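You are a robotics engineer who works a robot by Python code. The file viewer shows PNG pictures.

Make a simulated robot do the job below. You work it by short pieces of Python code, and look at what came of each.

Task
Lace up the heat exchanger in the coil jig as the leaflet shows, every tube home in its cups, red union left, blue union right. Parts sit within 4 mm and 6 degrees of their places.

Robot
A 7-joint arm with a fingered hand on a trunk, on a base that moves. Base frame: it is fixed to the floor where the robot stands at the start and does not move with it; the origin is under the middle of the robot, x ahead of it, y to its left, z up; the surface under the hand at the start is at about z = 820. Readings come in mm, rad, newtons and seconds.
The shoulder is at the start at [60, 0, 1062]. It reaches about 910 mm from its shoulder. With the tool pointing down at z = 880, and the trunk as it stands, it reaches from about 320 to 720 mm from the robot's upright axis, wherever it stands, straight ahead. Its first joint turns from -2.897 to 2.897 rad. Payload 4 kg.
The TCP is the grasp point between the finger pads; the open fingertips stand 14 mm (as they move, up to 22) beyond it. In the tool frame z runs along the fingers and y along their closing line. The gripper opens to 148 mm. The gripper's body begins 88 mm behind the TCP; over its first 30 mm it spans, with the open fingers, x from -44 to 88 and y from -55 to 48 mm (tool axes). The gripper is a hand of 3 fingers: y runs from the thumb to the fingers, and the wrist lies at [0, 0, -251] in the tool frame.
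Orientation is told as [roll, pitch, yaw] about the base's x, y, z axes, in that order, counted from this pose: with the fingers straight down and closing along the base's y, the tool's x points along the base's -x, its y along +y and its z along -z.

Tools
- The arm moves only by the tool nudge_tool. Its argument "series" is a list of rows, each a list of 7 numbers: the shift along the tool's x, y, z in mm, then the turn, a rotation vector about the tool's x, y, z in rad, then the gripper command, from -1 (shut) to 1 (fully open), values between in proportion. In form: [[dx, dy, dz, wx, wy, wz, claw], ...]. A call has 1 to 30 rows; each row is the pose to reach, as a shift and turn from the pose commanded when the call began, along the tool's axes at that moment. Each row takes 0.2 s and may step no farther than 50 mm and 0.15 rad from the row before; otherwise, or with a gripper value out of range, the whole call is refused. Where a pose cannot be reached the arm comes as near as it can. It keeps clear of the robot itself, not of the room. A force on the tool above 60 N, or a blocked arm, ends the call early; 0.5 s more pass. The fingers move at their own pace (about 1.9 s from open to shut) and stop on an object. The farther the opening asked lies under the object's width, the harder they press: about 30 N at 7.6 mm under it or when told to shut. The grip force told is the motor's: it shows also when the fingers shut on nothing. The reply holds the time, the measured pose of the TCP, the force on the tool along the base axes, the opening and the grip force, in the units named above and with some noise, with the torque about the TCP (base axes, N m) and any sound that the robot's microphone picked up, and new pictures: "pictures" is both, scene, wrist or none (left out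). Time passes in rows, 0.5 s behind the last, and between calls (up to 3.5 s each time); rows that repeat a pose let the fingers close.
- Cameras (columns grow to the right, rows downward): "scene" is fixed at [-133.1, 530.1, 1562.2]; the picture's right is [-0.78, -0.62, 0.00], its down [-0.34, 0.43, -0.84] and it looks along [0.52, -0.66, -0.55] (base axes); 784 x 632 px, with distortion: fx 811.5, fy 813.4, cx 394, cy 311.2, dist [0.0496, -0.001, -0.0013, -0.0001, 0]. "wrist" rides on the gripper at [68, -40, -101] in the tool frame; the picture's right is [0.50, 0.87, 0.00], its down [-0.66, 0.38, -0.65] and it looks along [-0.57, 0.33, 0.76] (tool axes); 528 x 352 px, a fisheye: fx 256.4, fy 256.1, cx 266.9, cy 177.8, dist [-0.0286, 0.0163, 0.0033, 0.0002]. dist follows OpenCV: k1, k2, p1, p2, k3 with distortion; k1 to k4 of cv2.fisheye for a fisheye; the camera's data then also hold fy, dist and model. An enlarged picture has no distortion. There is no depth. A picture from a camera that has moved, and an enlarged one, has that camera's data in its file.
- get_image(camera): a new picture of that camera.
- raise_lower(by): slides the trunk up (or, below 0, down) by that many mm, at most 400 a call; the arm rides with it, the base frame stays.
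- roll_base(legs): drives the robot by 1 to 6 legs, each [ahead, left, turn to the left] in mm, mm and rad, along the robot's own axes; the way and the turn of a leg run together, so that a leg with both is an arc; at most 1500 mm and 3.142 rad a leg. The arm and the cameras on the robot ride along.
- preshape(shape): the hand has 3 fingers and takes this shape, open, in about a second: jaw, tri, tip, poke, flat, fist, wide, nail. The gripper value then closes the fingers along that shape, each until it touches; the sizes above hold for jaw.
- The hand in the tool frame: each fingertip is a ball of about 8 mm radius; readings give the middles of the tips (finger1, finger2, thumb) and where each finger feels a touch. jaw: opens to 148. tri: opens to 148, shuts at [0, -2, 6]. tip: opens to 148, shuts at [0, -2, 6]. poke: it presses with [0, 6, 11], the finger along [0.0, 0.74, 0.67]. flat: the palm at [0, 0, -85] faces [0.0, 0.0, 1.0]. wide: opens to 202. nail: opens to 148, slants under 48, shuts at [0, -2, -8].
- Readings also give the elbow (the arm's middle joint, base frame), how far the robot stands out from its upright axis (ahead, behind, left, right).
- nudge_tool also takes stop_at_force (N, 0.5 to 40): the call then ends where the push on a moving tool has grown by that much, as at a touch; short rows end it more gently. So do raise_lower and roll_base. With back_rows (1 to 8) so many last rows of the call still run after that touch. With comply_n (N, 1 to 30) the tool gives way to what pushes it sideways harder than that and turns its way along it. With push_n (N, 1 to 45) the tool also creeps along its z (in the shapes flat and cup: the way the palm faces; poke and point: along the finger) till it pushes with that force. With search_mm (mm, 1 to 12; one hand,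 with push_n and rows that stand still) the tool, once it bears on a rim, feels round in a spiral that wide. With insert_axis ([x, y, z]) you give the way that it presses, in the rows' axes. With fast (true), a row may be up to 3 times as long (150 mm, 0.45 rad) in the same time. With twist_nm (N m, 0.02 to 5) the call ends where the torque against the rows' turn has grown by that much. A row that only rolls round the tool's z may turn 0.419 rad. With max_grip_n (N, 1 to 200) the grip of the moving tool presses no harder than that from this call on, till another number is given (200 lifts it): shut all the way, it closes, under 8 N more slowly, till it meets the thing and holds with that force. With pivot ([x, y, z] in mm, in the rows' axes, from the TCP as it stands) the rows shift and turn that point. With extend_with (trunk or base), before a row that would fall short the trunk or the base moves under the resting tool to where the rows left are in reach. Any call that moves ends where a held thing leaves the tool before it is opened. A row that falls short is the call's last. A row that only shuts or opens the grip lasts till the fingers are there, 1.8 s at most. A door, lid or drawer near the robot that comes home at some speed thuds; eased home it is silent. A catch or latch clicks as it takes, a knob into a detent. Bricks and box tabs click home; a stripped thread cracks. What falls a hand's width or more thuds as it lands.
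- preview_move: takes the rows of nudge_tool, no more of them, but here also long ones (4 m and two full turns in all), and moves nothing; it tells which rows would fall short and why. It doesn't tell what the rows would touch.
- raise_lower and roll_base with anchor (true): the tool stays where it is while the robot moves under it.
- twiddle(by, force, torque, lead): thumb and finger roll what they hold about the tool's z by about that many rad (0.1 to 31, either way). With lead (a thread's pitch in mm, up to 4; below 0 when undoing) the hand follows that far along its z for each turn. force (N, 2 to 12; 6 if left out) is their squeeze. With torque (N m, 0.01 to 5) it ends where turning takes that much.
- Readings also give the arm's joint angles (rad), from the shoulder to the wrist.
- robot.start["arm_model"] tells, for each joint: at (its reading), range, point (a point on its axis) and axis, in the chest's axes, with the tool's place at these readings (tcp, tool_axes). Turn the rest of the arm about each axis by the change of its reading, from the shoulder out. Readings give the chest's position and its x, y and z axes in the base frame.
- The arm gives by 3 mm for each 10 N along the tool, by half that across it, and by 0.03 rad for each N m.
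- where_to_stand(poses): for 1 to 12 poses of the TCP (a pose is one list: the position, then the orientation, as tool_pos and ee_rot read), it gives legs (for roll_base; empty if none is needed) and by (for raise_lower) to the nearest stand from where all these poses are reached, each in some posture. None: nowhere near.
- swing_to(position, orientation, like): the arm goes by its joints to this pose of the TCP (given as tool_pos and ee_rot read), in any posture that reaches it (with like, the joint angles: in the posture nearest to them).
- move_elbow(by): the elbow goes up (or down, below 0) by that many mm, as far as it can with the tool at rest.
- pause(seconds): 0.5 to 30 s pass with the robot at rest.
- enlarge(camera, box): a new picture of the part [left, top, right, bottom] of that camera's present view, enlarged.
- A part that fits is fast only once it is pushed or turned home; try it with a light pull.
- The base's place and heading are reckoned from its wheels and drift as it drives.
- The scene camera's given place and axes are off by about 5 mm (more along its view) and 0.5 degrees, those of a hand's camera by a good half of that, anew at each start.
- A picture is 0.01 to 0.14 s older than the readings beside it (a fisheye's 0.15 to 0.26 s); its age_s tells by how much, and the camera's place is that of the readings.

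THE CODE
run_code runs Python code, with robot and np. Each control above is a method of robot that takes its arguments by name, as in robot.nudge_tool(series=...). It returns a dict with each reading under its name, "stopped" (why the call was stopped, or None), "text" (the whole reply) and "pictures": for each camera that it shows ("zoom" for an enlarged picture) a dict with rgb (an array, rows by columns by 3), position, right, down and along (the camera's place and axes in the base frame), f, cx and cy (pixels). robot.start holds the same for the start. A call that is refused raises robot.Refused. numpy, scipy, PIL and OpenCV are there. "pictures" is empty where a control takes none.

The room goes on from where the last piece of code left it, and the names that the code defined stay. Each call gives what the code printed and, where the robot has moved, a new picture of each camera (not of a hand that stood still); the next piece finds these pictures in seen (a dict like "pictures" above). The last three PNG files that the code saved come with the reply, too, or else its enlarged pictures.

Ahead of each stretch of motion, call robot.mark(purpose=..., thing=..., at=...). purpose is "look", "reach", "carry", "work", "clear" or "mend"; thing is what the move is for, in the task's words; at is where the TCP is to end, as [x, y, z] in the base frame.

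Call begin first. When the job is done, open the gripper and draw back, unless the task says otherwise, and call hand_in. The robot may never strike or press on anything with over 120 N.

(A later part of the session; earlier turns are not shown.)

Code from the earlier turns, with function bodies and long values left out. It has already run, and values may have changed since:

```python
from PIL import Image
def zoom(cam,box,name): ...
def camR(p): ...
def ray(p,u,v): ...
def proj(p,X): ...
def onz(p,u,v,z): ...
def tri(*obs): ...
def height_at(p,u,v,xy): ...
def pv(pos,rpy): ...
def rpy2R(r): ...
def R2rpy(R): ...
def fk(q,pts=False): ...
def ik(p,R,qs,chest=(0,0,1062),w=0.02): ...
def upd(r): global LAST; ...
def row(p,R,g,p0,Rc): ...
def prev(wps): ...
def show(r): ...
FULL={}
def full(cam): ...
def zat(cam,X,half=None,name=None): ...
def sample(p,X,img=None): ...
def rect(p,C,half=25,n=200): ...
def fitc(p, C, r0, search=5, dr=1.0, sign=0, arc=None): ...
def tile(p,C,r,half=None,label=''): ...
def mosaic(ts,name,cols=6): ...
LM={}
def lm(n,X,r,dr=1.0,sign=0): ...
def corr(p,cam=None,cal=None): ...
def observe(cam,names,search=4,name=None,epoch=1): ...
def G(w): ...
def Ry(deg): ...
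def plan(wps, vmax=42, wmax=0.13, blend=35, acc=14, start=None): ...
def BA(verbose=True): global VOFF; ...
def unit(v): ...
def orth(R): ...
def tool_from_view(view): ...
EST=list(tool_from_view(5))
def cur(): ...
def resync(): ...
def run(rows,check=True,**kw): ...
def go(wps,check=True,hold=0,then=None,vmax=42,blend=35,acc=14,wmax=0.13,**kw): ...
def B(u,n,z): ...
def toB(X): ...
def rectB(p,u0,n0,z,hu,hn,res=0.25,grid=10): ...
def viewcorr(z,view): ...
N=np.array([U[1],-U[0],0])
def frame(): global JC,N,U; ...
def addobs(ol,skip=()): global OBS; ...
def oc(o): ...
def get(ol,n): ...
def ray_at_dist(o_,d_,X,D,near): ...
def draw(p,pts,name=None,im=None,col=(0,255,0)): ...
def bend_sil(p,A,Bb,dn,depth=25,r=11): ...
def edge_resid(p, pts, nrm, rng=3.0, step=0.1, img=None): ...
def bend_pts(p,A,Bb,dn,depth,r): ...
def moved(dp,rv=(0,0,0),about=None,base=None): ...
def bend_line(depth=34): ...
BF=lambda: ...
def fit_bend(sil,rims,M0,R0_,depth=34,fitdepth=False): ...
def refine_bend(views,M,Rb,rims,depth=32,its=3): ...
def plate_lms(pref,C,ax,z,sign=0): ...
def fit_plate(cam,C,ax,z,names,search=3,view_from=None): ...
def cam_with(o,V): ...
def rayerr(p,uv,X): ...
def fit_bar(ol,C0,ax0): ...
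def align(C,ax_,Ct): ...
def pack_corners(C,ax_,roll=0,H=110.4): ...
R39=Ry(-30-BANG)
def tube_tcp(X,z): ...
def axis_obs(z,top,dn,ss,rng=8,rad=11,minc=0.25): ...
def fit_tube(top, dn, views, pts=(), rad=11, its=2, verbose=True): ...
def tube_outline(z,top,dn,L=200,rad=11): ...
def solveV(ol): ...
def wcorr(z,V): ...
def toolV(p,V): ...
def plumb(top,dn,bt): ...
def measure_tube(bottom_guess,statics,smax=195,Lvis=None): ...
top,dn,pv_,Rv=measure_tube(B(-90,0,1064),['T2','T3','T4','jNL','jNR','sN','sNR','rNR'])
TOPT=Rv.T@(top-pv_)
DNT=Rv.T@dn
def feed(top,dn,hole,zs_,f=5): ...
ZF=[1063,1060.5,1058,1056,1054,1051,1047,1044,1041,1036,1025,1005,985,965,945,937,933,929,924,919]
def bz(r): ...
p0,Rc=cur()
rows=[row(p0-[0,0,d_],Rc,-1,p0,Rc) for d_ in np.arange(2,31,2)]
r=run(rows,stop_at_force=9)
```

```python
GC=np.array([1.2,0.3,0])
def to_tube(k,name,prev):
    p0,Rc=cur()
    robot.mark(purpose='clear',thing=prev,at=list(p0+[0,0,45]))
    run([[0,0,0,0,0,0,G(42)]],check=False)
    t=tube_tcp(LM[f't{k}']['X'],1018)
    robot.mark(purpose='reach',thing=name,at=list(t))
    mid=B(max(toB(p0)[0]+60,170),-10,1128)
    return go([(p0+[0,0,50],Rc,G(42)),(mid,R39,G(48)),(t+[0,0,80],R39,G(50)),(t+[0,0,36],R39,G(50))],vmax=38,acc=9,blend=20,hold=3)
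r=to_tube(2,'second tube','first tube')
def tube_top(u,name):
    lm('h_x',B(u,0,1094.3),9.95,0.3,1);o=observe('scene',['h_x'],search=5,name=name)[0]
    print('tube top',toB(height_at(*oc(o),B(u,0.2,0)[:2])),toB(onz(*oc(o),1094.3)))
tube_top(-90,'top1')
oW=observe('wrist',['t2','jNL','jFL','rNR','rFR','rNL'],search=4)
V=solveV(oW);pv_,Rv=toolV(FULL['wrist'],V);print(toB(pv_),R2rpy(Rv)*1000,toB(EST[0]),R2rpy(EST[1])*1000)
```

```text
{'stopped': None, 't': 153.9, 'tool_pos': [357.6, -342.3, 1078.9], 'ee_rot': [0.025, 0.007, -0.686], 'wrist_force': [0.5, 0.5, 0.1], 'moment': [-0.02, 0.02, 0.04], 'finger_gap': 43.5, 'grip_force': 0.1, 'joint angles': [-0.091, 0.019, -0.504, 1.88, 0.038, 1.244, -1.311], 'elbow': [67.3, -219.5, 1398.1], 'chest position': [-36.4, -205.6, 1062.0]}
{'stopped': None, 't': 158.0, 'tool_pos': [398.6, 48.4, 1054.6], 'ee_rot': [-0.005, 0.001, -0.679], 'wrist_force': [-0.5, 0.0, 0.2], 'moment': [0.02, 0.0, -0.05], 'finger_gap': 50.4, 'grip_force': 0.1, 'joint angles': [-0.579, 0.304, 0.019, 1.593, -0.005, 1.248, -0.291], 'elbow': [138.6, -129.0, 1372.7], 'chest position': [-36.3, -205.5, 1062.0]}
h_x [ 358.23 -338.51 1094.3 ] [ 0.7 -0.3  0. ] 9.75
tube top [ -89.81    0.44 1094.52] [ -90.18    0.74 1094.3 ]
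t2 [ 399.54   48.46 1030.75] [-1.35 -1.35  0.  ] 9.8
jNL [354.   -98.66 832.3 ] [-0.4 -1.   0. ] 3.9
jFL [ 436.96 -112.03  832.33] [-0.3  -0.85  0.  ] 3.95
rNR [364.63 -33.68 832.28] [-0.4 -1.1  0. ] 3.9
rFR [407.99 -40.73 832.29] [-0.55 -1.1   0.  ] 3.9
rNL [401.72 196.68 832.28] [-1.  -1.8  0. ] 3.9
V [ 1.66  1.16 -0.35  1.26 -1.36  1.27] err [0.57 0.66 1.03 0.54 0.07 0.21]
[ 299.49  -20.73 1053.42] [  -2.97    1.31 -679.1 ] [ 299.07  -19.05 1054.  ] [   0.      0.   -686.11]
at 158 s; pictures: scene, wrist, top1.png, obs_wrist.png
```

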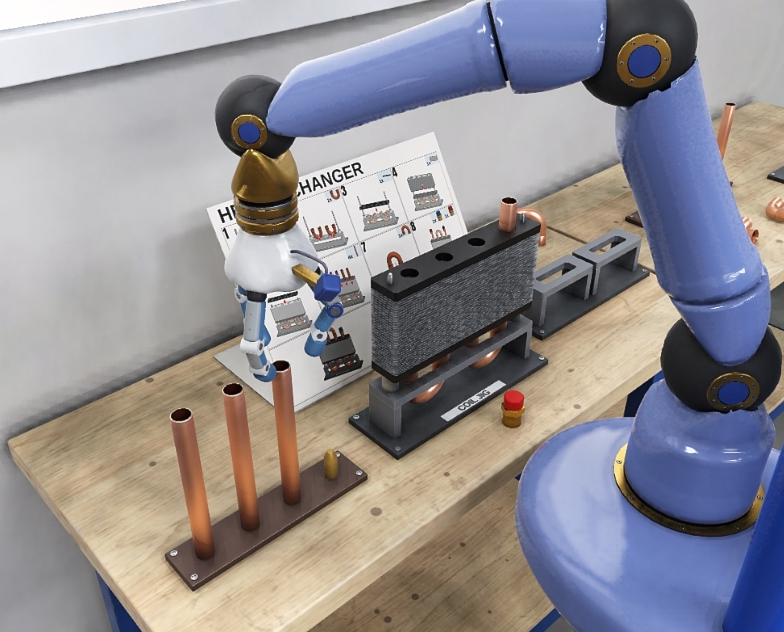

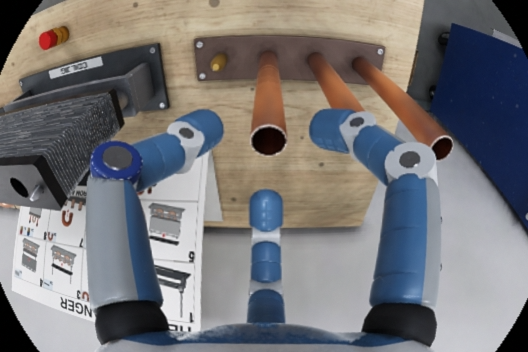

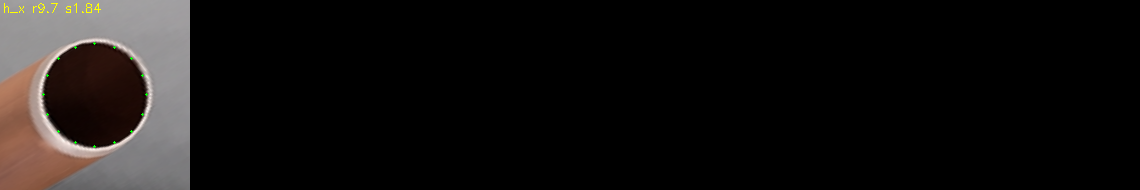

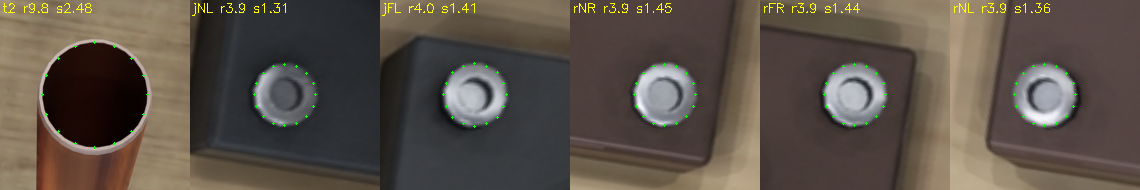

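```python
def grip_tube(k):
    EST[0],EST[1]=pv_,Rv
    t=tube_tcp(LM[f't{k}']['X'],1017.5)
    r=go([(t+[0,0,26],R39,G(48)),(t,R39,G(42))],vmax=16,acc=8,blend=4,then=[-1]*8,max_grip_n=16)
    print(r['fingertips'],r.get('touch'),r.get('mean force'))
def lean_on_peg(k):
    global TOPT,DNT
    p=full('wrist');pt,Rt=toolV(p,np.zeros(6));lm('h_t',pt+Rt@[1.5,1,-13.5],9.95,0.3,1)
    oW=observe('wrist',['h_t','jNL','jFL','rNR','rFR','rNL'],search=5)
    V=solveV(oW[1:]);full('scene');ct=cam_with(oW[0],V)
    top0=onz(ct,*oW[0]['uv'],1030.7);dn0=unit(LM[f't{k}']['X']-[0,0,200]-top0)
    zs=corr(zat('scene',[top0+100*dn0],half=130));zw=wcorr(zat('wrist',[top0+200*dn0,top0+40*dn0],half=60),V)
    top,dn=fit_tube(top0,dn0,[(zs,np.arange(45,190,8)),(zw,np.arange(45,190,8))],[(ct,*oW[0]['uv'],0,0.15)])
    pv_,Rv=toolV(p,V);TOPT=Rv.T@(top-pv_);DNT=Rv.T@dn;print(TOPT,DNT*200)
    EST[0],EST[1]=pv_,Rv
    return top,dn
grip_tube(2)
top,dn=lean_on_peg(2)
```

```text
{'stopped': None, 't': 162.2, 'tool_pos': [402.2, 47.1, 1016.7], 'ee_rot': [-0.004, 0.001, -0.686], 'wrist_force': [-0.5, 1.0, 0.0], 'moment': [0.02, 0.02, -0.03], 'finger_gap': 16.5, 'grip_force': 11.2, 'joint angles': [-0.574, 0.339, 0.019, 1.66, -0.007, 1.147, -0.288], 'elbow': [146.2, -123.2, 1369.1], 'chest position': [-36.3, -205.5, 1062.0]}
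[[16.2, 10.2, 5.6], [-12.0, 6.7, 5.7], [-0.2, -15.3, 6.4]] [[12.7, 6.1, 6.7], [-6.4, 4.3, 6.0], [0.5, -10.2, 5.7]] [0.02, 0.13, -0.03]
h_t [ 400.57   51.17 1029.83] [-1.3   0.25  0.  ] 10.0
jNL [353.65 -97.16 832.3 ] [-0.75  0.5   0.  ] 3.95
jFL [ 436.41 -110.73  832.33] [-0.85  0.45  0.  ] 3.95
rNR [364.33 -32.08 832.28] [-0.7  0.5  0. ] 3.9
rFR [407.64 -39.23 832.29] [-0.9  0.4  0. ] 3.9
rNL [401.97 198.48 832.28] [-0.75  0.    0.  ] 3.9
V [-0.24  0.64  0.01 -0.68  0.41 -0.1 ] err [0.02 0.43 0.68 0.53 0.15]
n 19 med|e| 0.03 rad 10.85
n 19 med|e| 0.01 rad 10.93
pts [ 0.01 -0.03 -0.25  0.  ]
top [ 300.98  -20.56 1031.03] bottom [300.09 -19.59 831.03]
[  3.19   0.   -14.23] [ -1.48   0.46 199.99]
at 162 s; pictures: scene, wrist, obs_wrist.png
```

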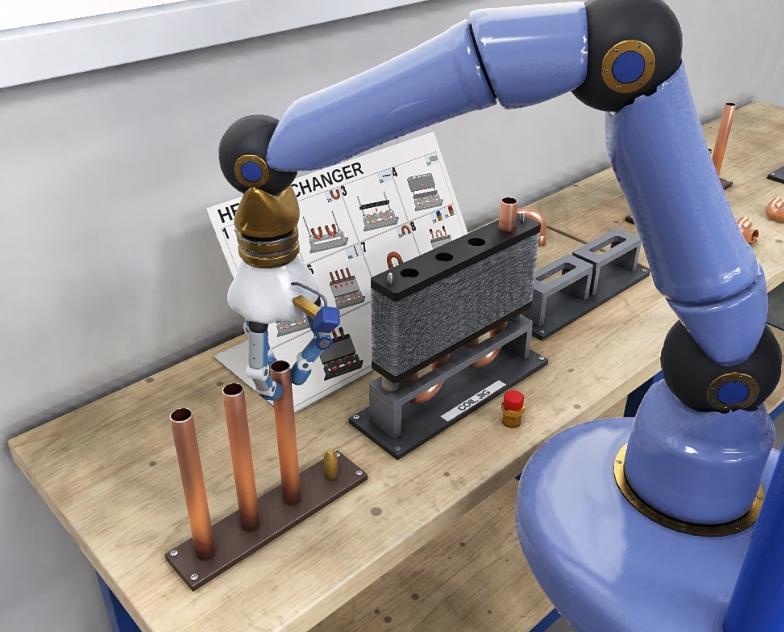

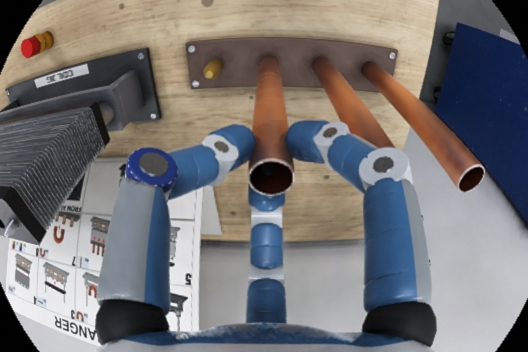

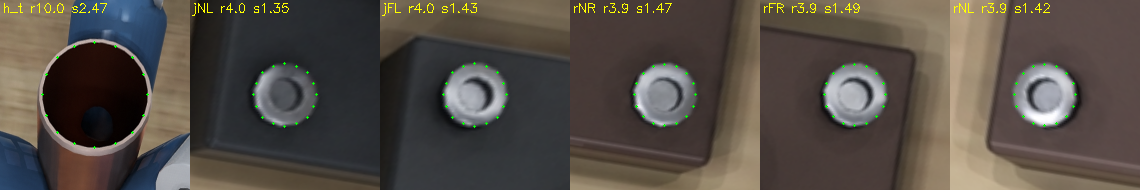

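```python
def carry_tube(top,dn,k,u,name):
    b0=LM[f't{k}']['X']-[0,0,200]
    pa_,Ra=plumb(top,dn,b0+[0,0,6]);off=pa_-(b0+[0,0,6])
    robot.mark(purpose='carry',thing=name,at=list(B(u,0,894.5)+off))
    r=go([(pa_,Ra,-1),(b0+[0,0,85]+off,Ra,-1),(B(215,-10,1088)+off,Ra,-1),(B(u-1.5,-0.5,1086)+off,Ra,-1),(B(u-1.5,-0.5,1063)+off,Ra,-1)],vmax=38,acc=8,blend=20,hold=3)
    print(r['fingertips'],r.get('touch'),r.get('mean force'));return r
r=carry_tube(top,dn,2,-30,'second tube')
top,dn,pv_,Rv=measure_tube(B(-30,0,1064),['T3','T4','jNL','jNR','sN','rNR','rFR'])
```

```text
{'stopped': None, 't': 167.1, 'tool_pos': [367.5, -284.7, 1247.5], 'ee_rot': [-0.001, 0.009, -0.687], 'wrist_force': [-0.6, -0.7, -0.3], 'moment': [-0.01, 0.0, 0.0], 'finger_gap': 17.1, 'grip_force': 16.5, 'joint angles': [-0.03, 0.024, -0.267, 1.349, 0.01, 1.778, -1.119], 'elbow': [67.2, -215.8, 1400.0], 'chest position': [-36.3, -205.6, 1062.0]}
[[15.7, 10.3, 4.8], [-11.7, 7.2, 5.4], [0.4, -14.2, 5.1]] [[11.8, 6.9, 4.7], [-7.0, 6.1, 5.3], [2.0, -9.5, 4.6]] [-0.01, 0.19, -1.18]
h_t [ 366.03 -280.64 1260.66] [0.25 0.15 0.  ] 10.0
T3 [ 377.08 -219.07 1054.91] [-0.05  0.55  0.  ] 11.6
T4 [ 386.73 -160.18 1054.91] [-0.25  0.25  0.  ] 11.5
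jNL [354.95 -97.21 832.3 ] [0.55 0.45 0.  ] 3.85
jNR [ 307.31 -386.69  832.3 ] [0.45 1.   0.  ] 3.95
sN [ 342.43 -449.06  832.27] [0.25 1.1  0.  ] 3.95
rNR [365.48 -32.38 832.28] [0.45 0.2  0.  ] 3.8
rFR [408.59 -39.38 832.29] [0.05 0.25 0.  ] 3.75
V [-0.59  0.93 -0.68  1.14 -0.19 -0.35] err [0.48 0.82 0.98 0.28 0.3  0.57 0.97]
n 22 med|e| 0.03 rad 10.87
n 21 med|e| 0.04 rad 10.88
pts [ 0.01 -0.08 -0.77  0.02]
top [ -32.56   -1.14 1262.16] bottom [ -31.99    1.78 1062.18]
tool [ -34.16    1.66 1247.44] [  -0.69    9.69 -688.44] EST [ -33.08    2.15 1248.75] top in tool [  3.37  -0.03 -14.69] [ -4.19   2.1  199.95]
at 167 s; pictures: scene, wrist, obs_wrist.png, tube.png
```

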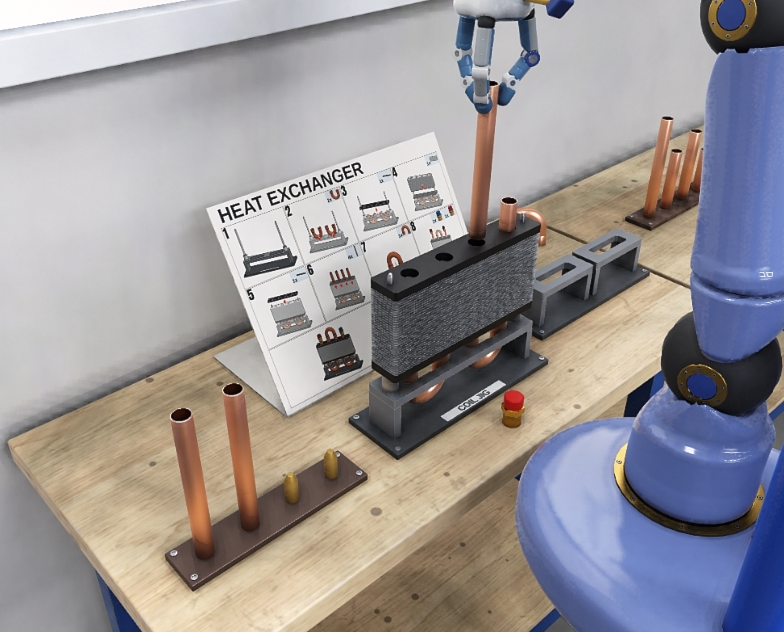

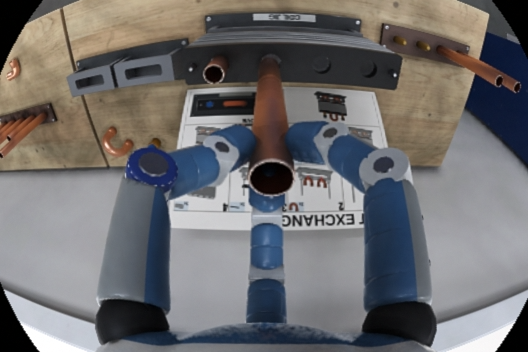

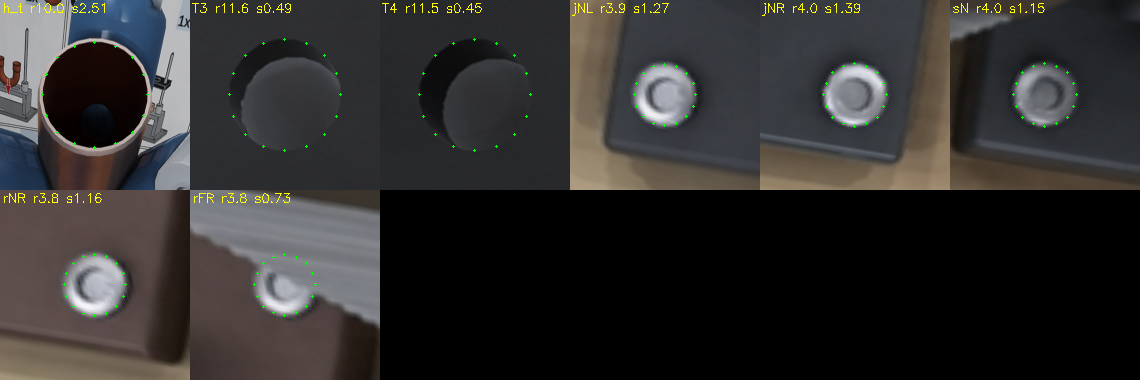

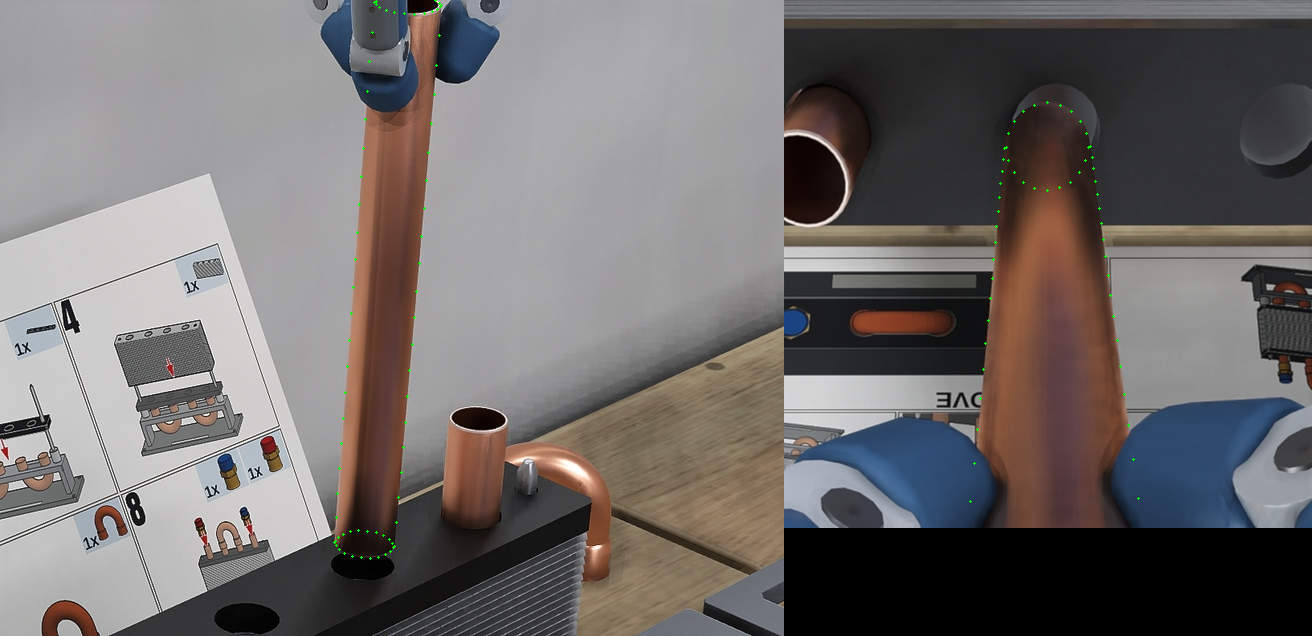

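```python
def holes_now(names):
    ol=observe('scene',names,search=1.5);X=[onz(*oc(o),1054.9) for o in ol];print([toB(x)[:2] for x in X]);return X
X=holes_now(['T3','T4'])
EST[0],EST[1]=pv_,Rv;TOPT=Rv.T@(top-pv_);DNT=Rv.T@dn
hole=X[0]-60*unit(X[1]-X[0]);print(toB(hole))
ZF=[1060,1058,1056,1054,1051,1047,1044,1041,1036,1025,1005,985,965,945,937,933,929,924,919,915,912,909,905,901,898,896,894,892,890,888.5]
r=feed(top,dn,hole,ZF,f=8)
```

```text
T3 [ 377.03 -219.57 1054.91] [-0.1   0.05  0.  ] 11.5
T4 [ 386.83 -160.38 1054.91] [-0.15  0.05  0.  ] 11.5
[array([30.23,  0.08]), array([90.23,  0.17])]
[ -29.77   -0.01 1054.9 ]
{'stopped': "stopped in row 30: the force on the tool changed by as much as was asked; the commanded pose now lies on the row's line, as far along as the tool got", 't': 176.4, 'tool_pos': [368.6, -281.8, 1078.9], 'ee_rot': [-0.009, 0.019, -0.686], 'wrist_force': [0.0, -0.9, 1.0], 'moment': [-0.02, 0.01, 0.02], 'finger_gap': 17.1, 'grip_force': 15.8, 'joint angles': [-0.03, 0.01, -0.251, 1.887, 0.003, 1.267, -1.107], 'elbow': [64.5, -212.9, 1399.6], 'chest position': [-36.3, -205.6, 1061.9]}

[[15.7, 10.3, 4.8], [-11.7, 7.2, 5.4], [-0.3, -15.0, 5.1]] [[13.3, 5.9, 4.2], [-6.0, 5.7, 5.0], [2.1, -9.9, 4.9]]
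bottom z about 893.6524178477869
at 176 s; pictures: scene, wrist, obs_scene.png
```

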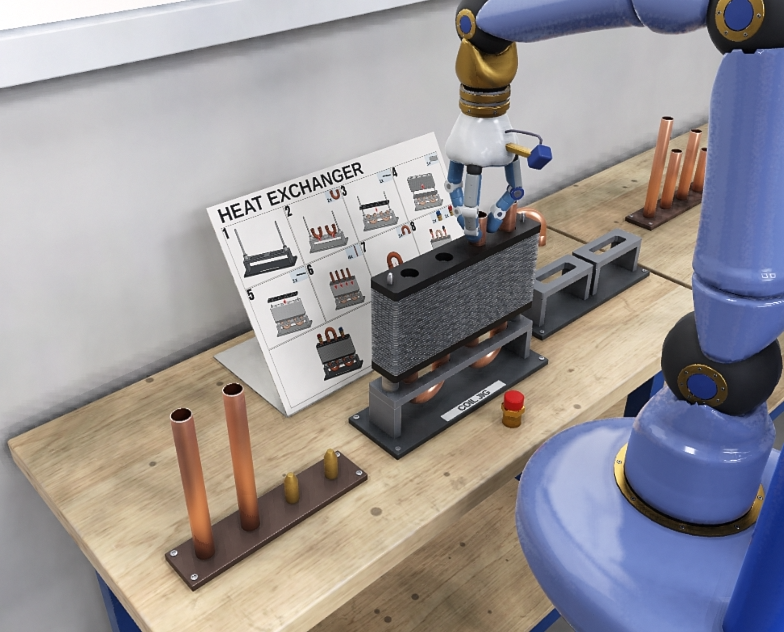

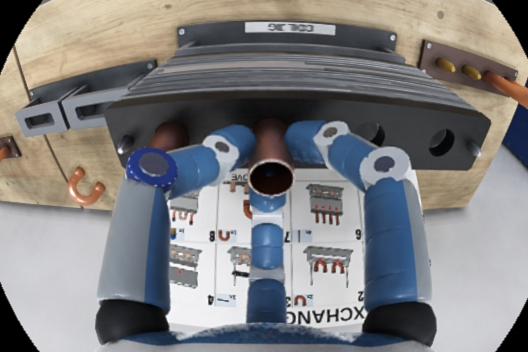

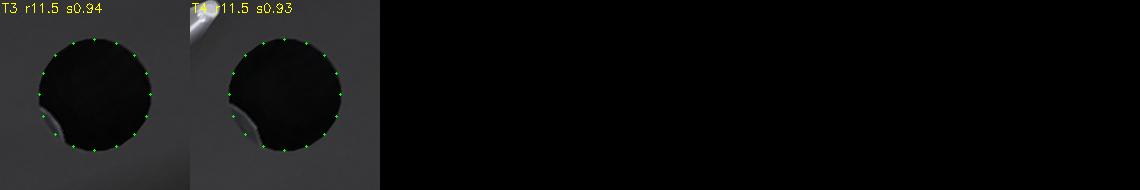

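```python
r=to_tube(3,'third tube','second tube')
tube_top(-90,'top1');tube_top(-30,'top2')
oW=observe('wrist',['t3','jNL','jFL','rNR','rFR','rNL'],search=4)
V=solveV(oW);pv_,Rv=toolV(FULL['wrist'],V);print(toB(pv_),R2rpy(Rv)*1000,toB(EST[0]),R2rpy(EST[1])*1000)
```

```text
{'stopped': None, 't': 177.8, 'tool_pos': [368.6, -281.8, 1078.6], 'ee_rot': [-0.007, 0.02, -0.686], 'wrist_force': [0.1, 0.3, 0.1], 'moment': [-0.01, -0.01, 0.04], 'finger_gap': 42.8, 'grip_force': 0.0, 'joint angles': [-0.03, 0.01, -0.251, 1.887, 0.005, 1.265, -1.107], 'elbow': [64.5, -212.9, 1399.6], 'chest position': [-36.4, -205.6, 1062.0]}
{'stopped': None, 't': 181.8, 'tool_pos': [412.8, 108.0, 1052.2], 'ee_rot': [0.003, -0.001, -0.69], 'wrist_force': [-0.6, 0.1, 0.9], 'moment': [0.0, 0.01, -0.01], 'finger_gap': 49.8, 'grip_force': 0.1, 'joint angles': [-0.56, 0.445, 0.169, 1.388, -0.075, 1.312, -0.148], 'elbow': [172.7, -105.3, 1352.0], 'chest position': [-36.3, -205.5, 1062.0]}
h_x [ 358.23 -338.46 1094.3 ] [ 0.7  -0.25  0.  ] 9.8
tube top [ -89.79    0.46 1094.5 ] [ -90.13    0.73 1094.3 ]
h_x [ 368.18 -279.45 1094.3 ] [ 0.95 -0.45  0.  ] 9.75
tube top [ -29.72    0.52 1094.67] [ -30.29    1.01 1094.3 ]
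t3 [ 410.6   108.75 1030.78] [ 0.1 -0.3  0. ] 9.9
jNL [354.85 -97.56 832.3 ] [0.45 0.1  0.  ] 3.95
jFL [ 437.76 -111.23  832.33] [ 0.5  -0.05  0.  ] 3.95
rNR [365.58 -32.58 832.28] [0.55 0.   0.  ] 3.95
rFR [408.94 -39.73 832.29] [ 0.4 -0.1  0. ] 3.9
rNL [403.37 198.18 832.28] [ 0.65 -0.3   0.  ] 3.85
V [ 0.3   0.16 -0.39  1.6  -0.15 -0.8 ] err [0.21 0.24 0.47 0.3  0.44 0.23]
[ 360.23  -17.19 1054.08] [   2.18    0.03 -691.13] [ 359.08  -19.15 1054.  ] [   0.      0.   -686.11]
at 182 s; pictures: scene, wrist, top1.png, top2.png, obs_wrist.png
```

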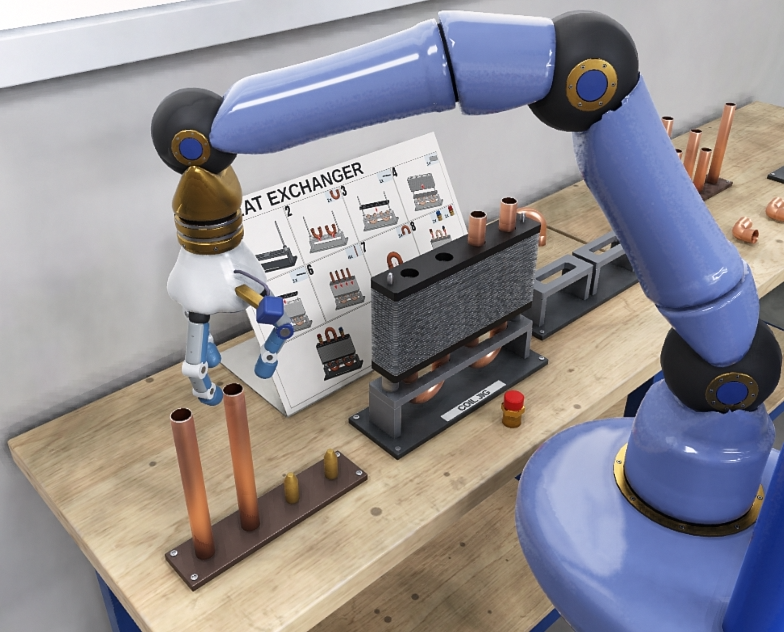

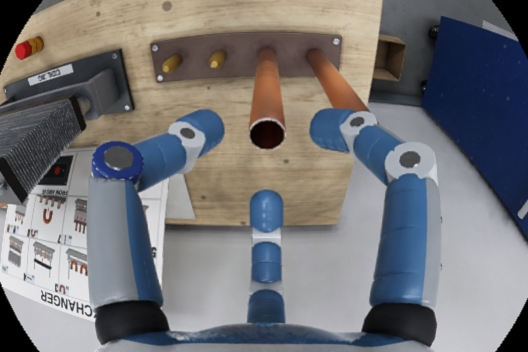

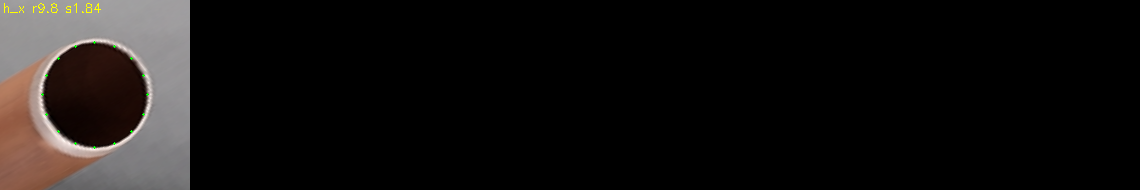

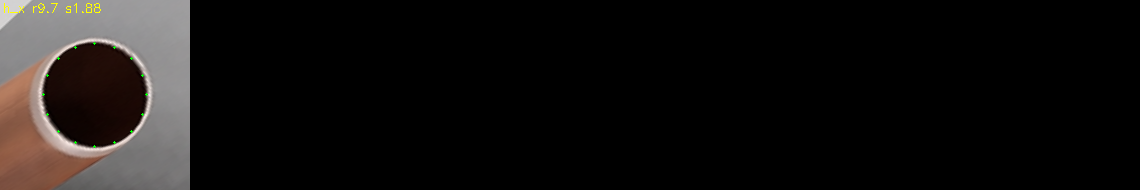

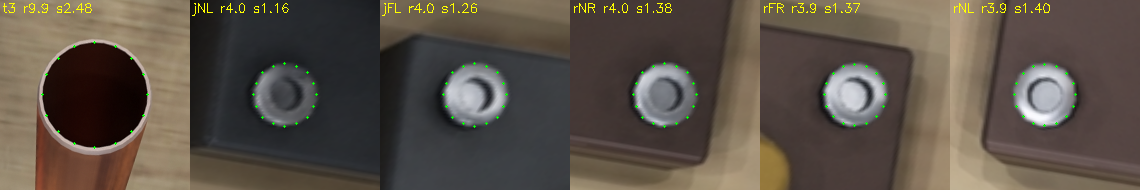

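```python
GC=np.array([2.0,0.3,0])
grip_tube(3)
top,dn=lean_on_peg(3)
```

```text
{'stopped': None, 't': 185.8, 'tool_pos': [412.1, 106.0, 1016.9], 'ee_rot': [-0.001, 0.002, -0.687], 'wrist_force': [0.2, 0.0, 0.0], 'moment': [0.03, 0.03, 0.04], 'finger_gap': 18.9, 'grip_force': 16.0, 'joint angles': [-0.557, 0.464, 0.169, 1.475, -0.08, 1.211, -0.15], 'elbow': [174.6, -104.8, 1348.3], 'chest position': [-36.3, -205.5, 1062.0]}
[[13.8, 7.8, 4.8], [-11.0, 7.2, 5.0], [0.2, -16.2, 5.2]] [[11.2, 5.3, 4.6], [-7.9, 3.1, 5.1], [0.7, -13.5, 5.0]] [-0.04, -0.01, 0.05]
h_t [ 409.21  106.2  1030.62] [-2.3  -2.65  0.  ] 10.0
jNL [353.1  -97.41 832.3 ] [-1.3   0.25  0.  ] 3.95
jFL [ 436.06 -111.08  832.33] [-1.2  0.1  0. ] 3.95
rNR [363.98 -32.28 832.28] [-1.05  0.3   0.  ] 3.95
rFR [407.34 -39.53 832.29] [-1.2  0.1  0. ] 3.9
rNL [402.12 198.48 832.28] [-0.6  0.   0. ] 3.85
V [-0.1   0.5   0.29 -0.72  1.43 -1.54] err [0.53 0.56 0.58 0.53 0.17]
n 19 med|e| 0.01 rad 10.9
n 19 med|e| 0.0 rad 10.98
pts [ 0.02 -0.05 -0.23 -0.  ]
top [ 356.96  -20.69 1031.33] bottom [359.62 -19.35 831.35]
[  1.99  -2.77 -14.04] [  0.17   3.09 199.98]
at 186 s; pictures: scene, wrist, obs_wrist.png
```

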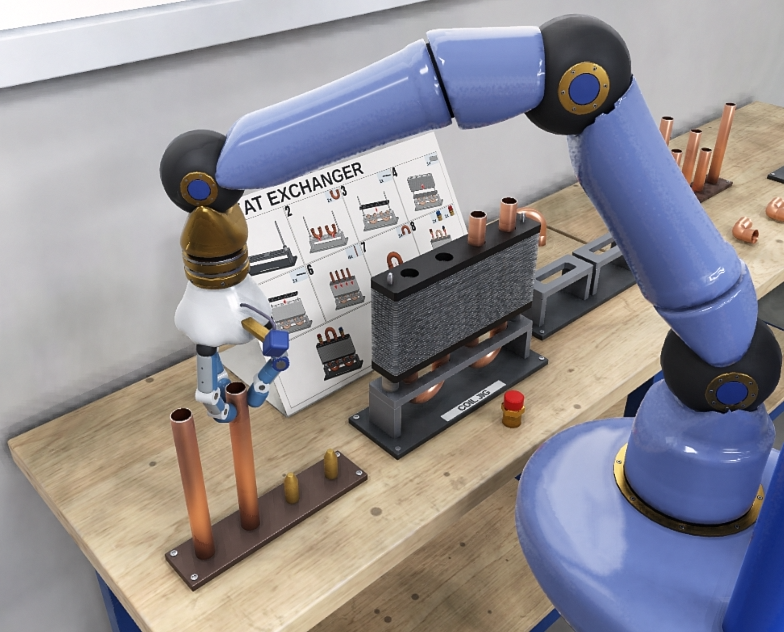

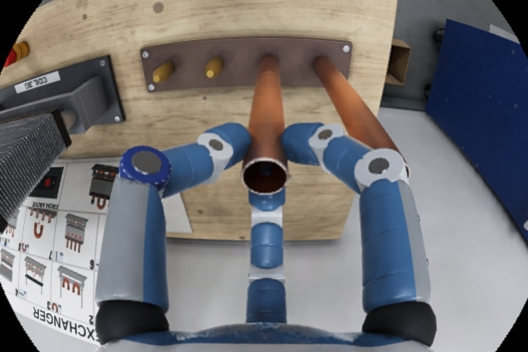

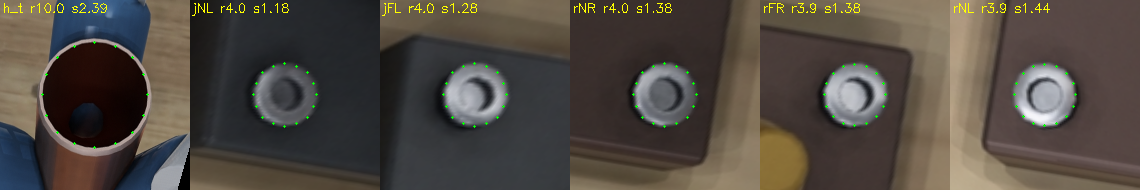

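```python
r=carry_tube(top,dn,3,31,'third tube')
top,dn,pv_,Rv=measure_tube(B(30,0,1064),['T4','jNL','jNR','sN','rNR','rNL'])
X=holes_now(['T4'])
```

```text
{'stopped': None, 't': 190.3, 'tool_pos': [379.8, -218.2, 1249.6], 'ee_rot': [-0.016, 0.0, -0.684], 'wrist_force': [-0.4, -0.4, -0.7], 'moment': [-0.05, -0.01, 0.02], 'finger_gap': 19.4, 'grip_force': 15.2, 'joint angles': [-0.031, 0.033, -0.065, 1.332, -0.012, 1.785, -0.922], 'elbow': [75.0, -204.8, 1395.5], 'chest position': [-36.3, -205.6, 1062.0]}
[[15.6, 6.5, 4.4], [-12.2, 6.6, 4.5], [0.1, -17.7, 5.3]] [[10.8, 4.4, 5.4], [-7.1, 2.7, 4.5], [0.3, -13.5, 5.0]] [0.0, 0.2, -0.77]
h_t [ 373.77 -220.33 1262.97] [-1.05 -0.25  0.  ] 10.0
T4 [ 385.08 -161.18 1054.91] [-1.9  -0.75  0.  ] 11.6
jNL [352.75 -98.56 832.3 ] [-1.65 -0.9   0.  ] 3.9
jNR [ 305.71 -388.34  832.3 ] [-1.15 -0.65  0.  ] 3.95
sN [ 340.03 -453.91  832.27] [-2.15 -3.75  0.  ] 3.1
rNR [363.28 -33.53 832.28] [-1.75 -0.95  0.  ] 3.85
rNL [400.22 196.78 832.28] [-2.5 -1.7  0. ] 4.1
V [0.43 1.13 1.29 0.21 1.05 1.74] err [1.13 1.4  4.01 9.8  1.14 1.46]
n 22 med|e| 0.01 rad 10.9
n 21 med|e| 0.03 rad 10.92
pts [-0.02 -0.09 -0.55  0.01]
top [  29.43   -1.63 1263.03] bottom [  29.32    3.42 1063.1 ]
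tool [  31.15    2.66 1248.61] [ -14.28   -0.45 -684.26] EST [  30.71    2.51 1248.92] top in tool [  2.86  -3.84 -14.37] [ -4.35   5.28 199.88]
T4 [ 386.78 -160.38 1054.91] [-0.2   0.05  0.  ] 11.5
[array([90.22,  0.12])]
at 190 s; pictures: scene, wrist, obs_wrist.png, tube.png, obs_scene.png
```

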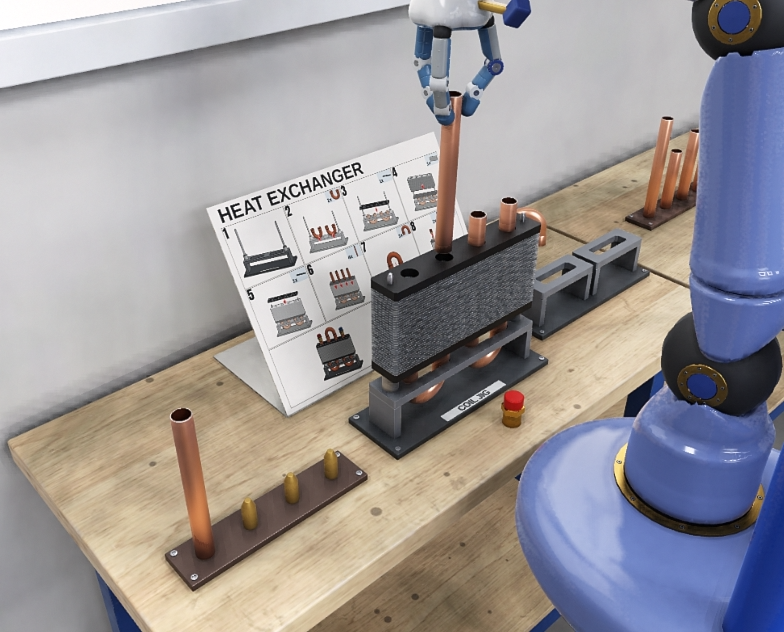

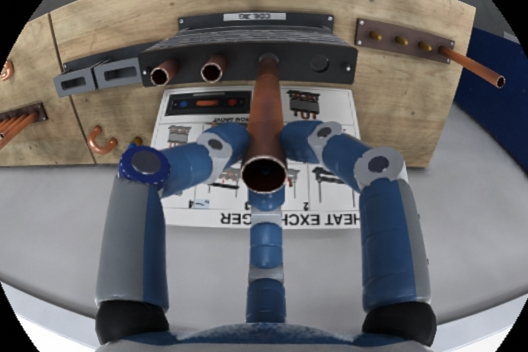

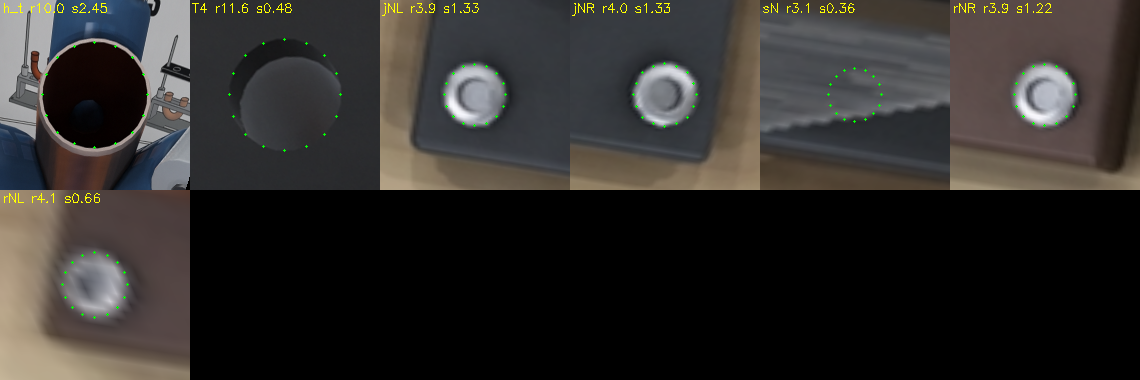

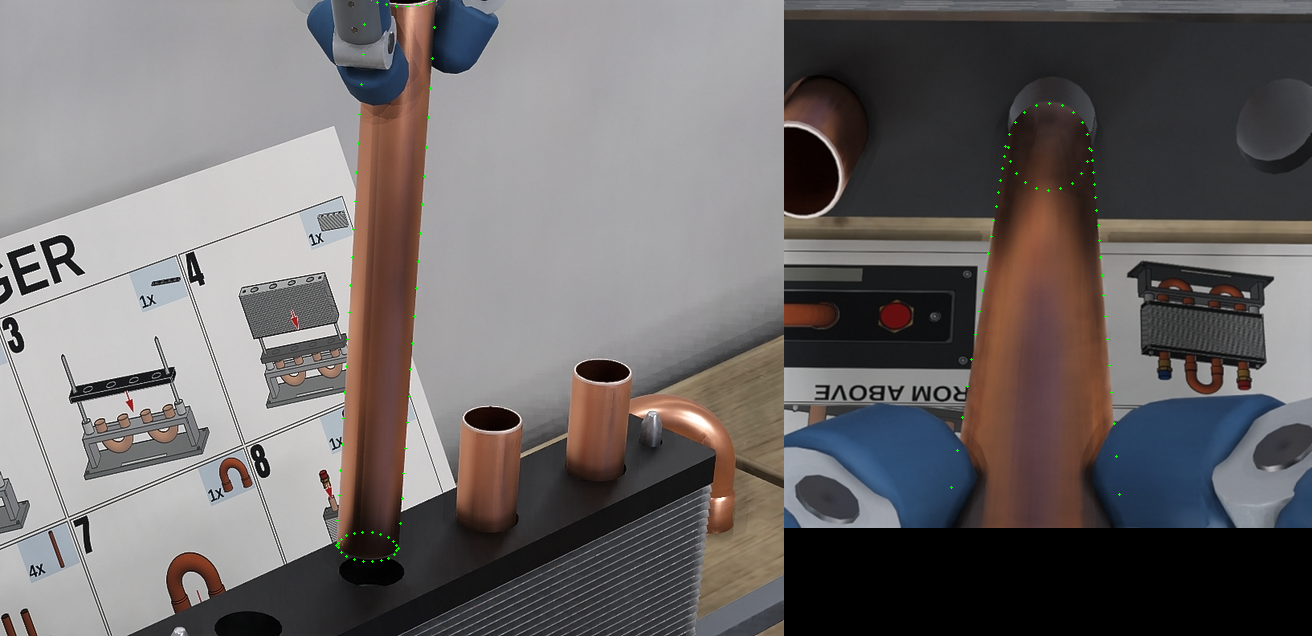

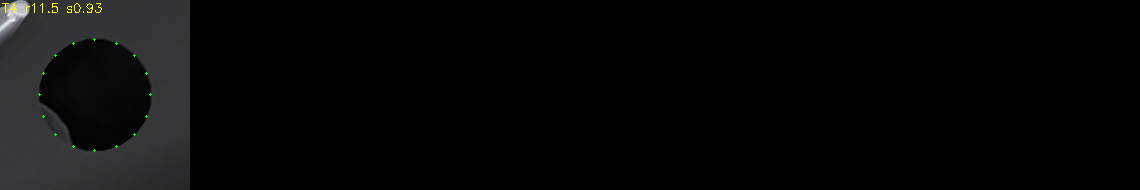

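```python
top,dn,pv_,Rv=measure_tube(B(30,0,1064),['T4','jNL','jNR','rNR','rFR'])
EST[0],EST[1]=pv_,Rv;TOPT=Rv.T@(top-pv_);DNT=Rv.T@dn
assert abs(toB(top+200*dn)[0]-29.3)<0.6 and abs(toB(top+200*dn)[1]-3.4)<0.6
ZF=[1060.5,1058,1056,1054,1051,1047,1044,1041,1036,1025,1005,985,965,945,937,933,929,924,919,915,912,909,905,901,898,896,894,892,890,888.5]
r=feed(top,dn,B(30.2,0.15,0),ZF,f=8)
```

```text
h_t [ 373.77 -220.33 1262.97] [-1.05 -0.25  0.  ] 10.0
T4 [ 385.08 -161.18 1054.91] [-1.9  -0.75  0.  ] 11.6
jNL [352.75 -98.56 832.3 ] [-1.65 -0.9   0.  ] 3.9
jNR [ 305.71 -388.34  832.3 ] [-1.15 -0.65  0.  ] 3.95
rNR [363.28 -33.53 832.28] [-1.75 -0.95  0.  ] 3.85
rFR [406.59 -40.58 832.29] [-1.95 -0.95  0.  ] 3.85
V [ 0.77  1.56  0.34  0.17 -0.52  1.43] err [0.86 0.31 0.4  0.46 0.31]
n 22 med|e| 0.02 rad 10.9
n 21 med|e| 0.02 rad 10.97
pts [-0.01 -0.1  -0.63  0.02]
top [  29.59   -1.83 1263.92] bottom [  29.2     3.53 1063.99]
tool [  31.31    2.37 1249.61] [ -15.47   -1.19 -685.04] EST [  30.71    2.51 1248.92] top in tool [  2.77  -3.8  -14.25] [ -4.6    5.42 199.87]
{'stopped': "stopped in row 30: the force on the tool changed by as much as was asked; the commanded pose now lies on the row's line, as far along as the tool got", 't': 199.6, 'tool_pos': [380.7, -219.7, 1079.1], 'ee_rot': [-0.027, 0.019, -0.684], 'wrist_force': [-0.3, 0.3, 0.8], 'moment': [-0.02, -0.04, 0.0], 'finger_gap': 19.4, 'grip_force': 16.3, 'joint angles': [-0.028, 0.028, -0.061, 1.864, -0.01, 1.281, -0.916], 'elbow': [69.4, -204.3, 1400.0], 'chest position': [-36.3, -205.6, 1061.9]}

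[[14.0, 7.7, 4.5], [-10.3, 6.0, 5.8], [0.1, -17.7, 5.3]] [[11.0, 3.6, 5.4], [-7.9, 2.8, 6.8], [1.5, -12.8, 5.0]]
bottom z about 893.5031274191141
at 200 s; pictures: scene, wrist, obs_wrist.png, tube.png
```

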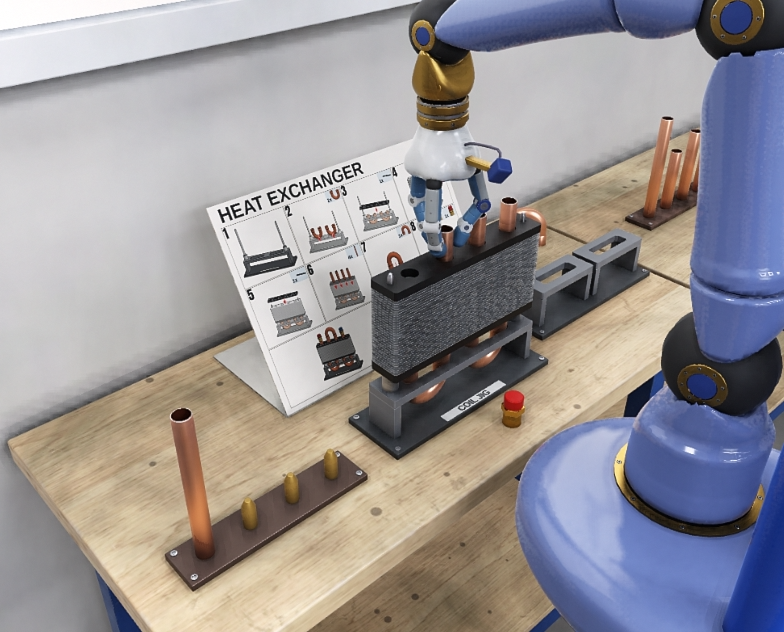

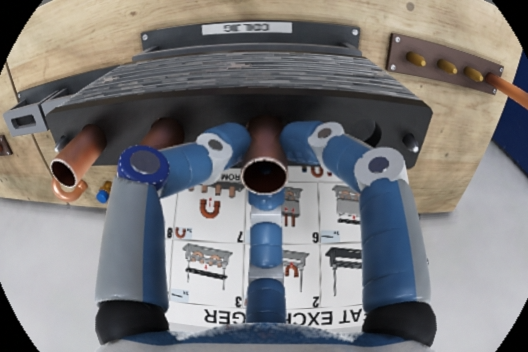

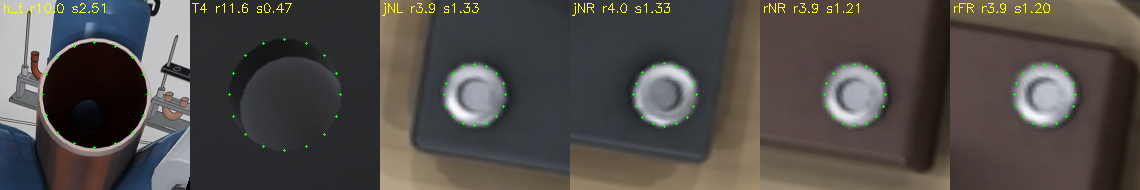

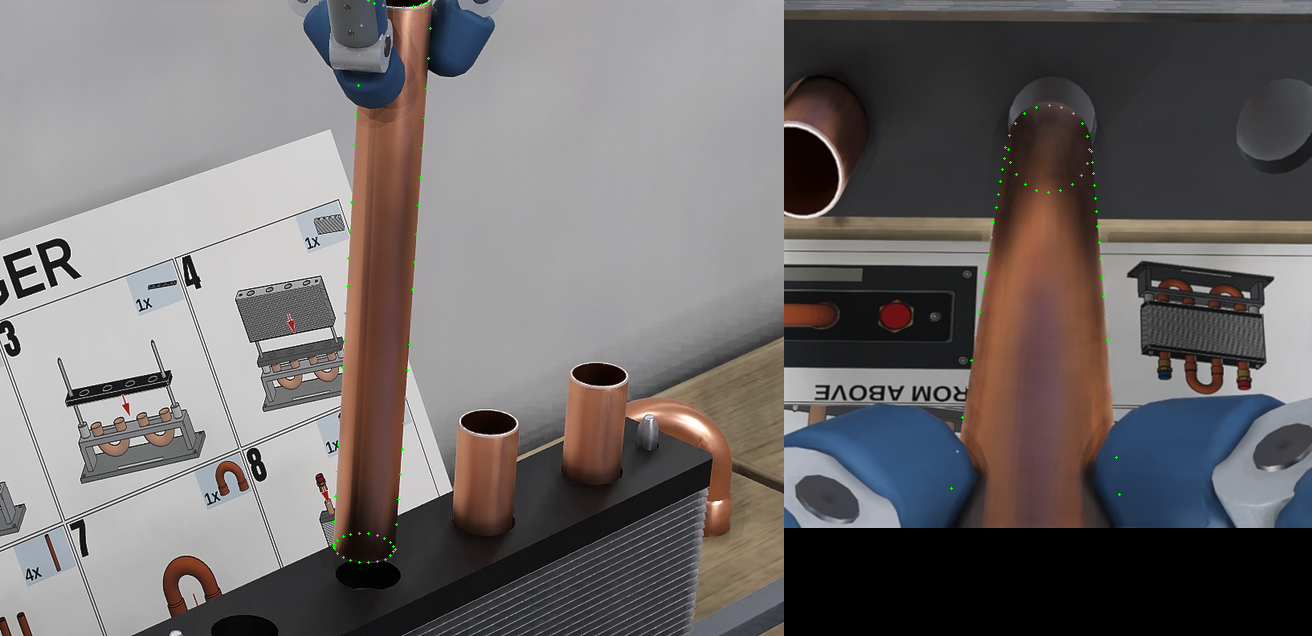

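```python
r=to_tube(4,'fourth tube','third tube')
oW=observe('wrist',['t4','jNL','jFL','rNR','rFR','rNL'],search=4)
V=solveV(oW);pv_,Rv=toolV(FULL['wrist'],V);print(toB(pv_),R2rpy(Rv)*1000,toB(EST[0]),R2rpy(EST[1])*1000)
tube_top(30,'top1')
```

```text
{'stopped': None, 't': 200.8, 'tool_pos': [378.9, -219.9, 1078.7], 'ee_rot': [-0.029, 0.019, -0.684], 'wrist_force': [-0.4, -0.8, -0.1], 'moment': [-0.02, 0.0, 0.0], 'finger_gap': 42.6, 'grip_force': 0.1, 'joint angles': [-0.028, 0.028, -0.061, 1.868, -0.01, 1.279, -0.916], 'elbow': [69.4, -204.3, 1400.0], 'chest position': [-36.4, -205.6, 1062.0]}
{'stopped': None, 't': 204.9, 'tool_pos': [421.3, 166.5, 1054.1], 'ee_rot': [-0.003, 0.002, -0.684], 'wrist_force': [-0.7, 0.3, 0.2], 'moment': [0.03, 0.04, -0.03], 'finger_gap': 49.9, 'grip_force': 0.0, 'joint angles': [-0.607, 0.607, 0.253, 1.131, -0.141, 1.422, -0.049], 'elbow': [200.3, -70.0, 1316.5], 'chest position': [-36.3, -205.5, 1062.0]}
t4 [ 418.98  167.37 1030.8 ] [-1.2 -0.9  0. ] 9.85
jNL [353.7  -97.81 832.3 ] [-0.7  -0.15  0.  ] 3.95
jFL [ 436.46 -111.38  832.33] [-0.8 -0.2  0. ] 3.9
rNR [364.38 -32.93 832.28] [-0.65 -0.35  0.  ] 3.95
rFR [407.74 -39.98 832.29] [-0.8  -0.35  0.  ] 3.9
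rNL [402.07 197.43 832.28] [-0.65 -1.05  0.  ] 3.85
V [ 1.02  1.01 -0.4   0.46  0.25 -0.26] err [0.31 0.3  0.41 0.05 0.14 0.22]
[ 419.14  -18.25 1055.45] [  -2.87    2.86 -684.48] [ 418.69  -18.47 1054.  ] [   0.      0.   -686.11]
h_x [ 376.68 -220.74 1094.3 ] [-0.25 -0.95  0.  ] 9.8
tube top [  29.39   -0.44 1094.56] [  29.02   -0.09 1094.3 ]
at 205 s; pictures: scene, wrist, obs_wrist.png, top1.png
```

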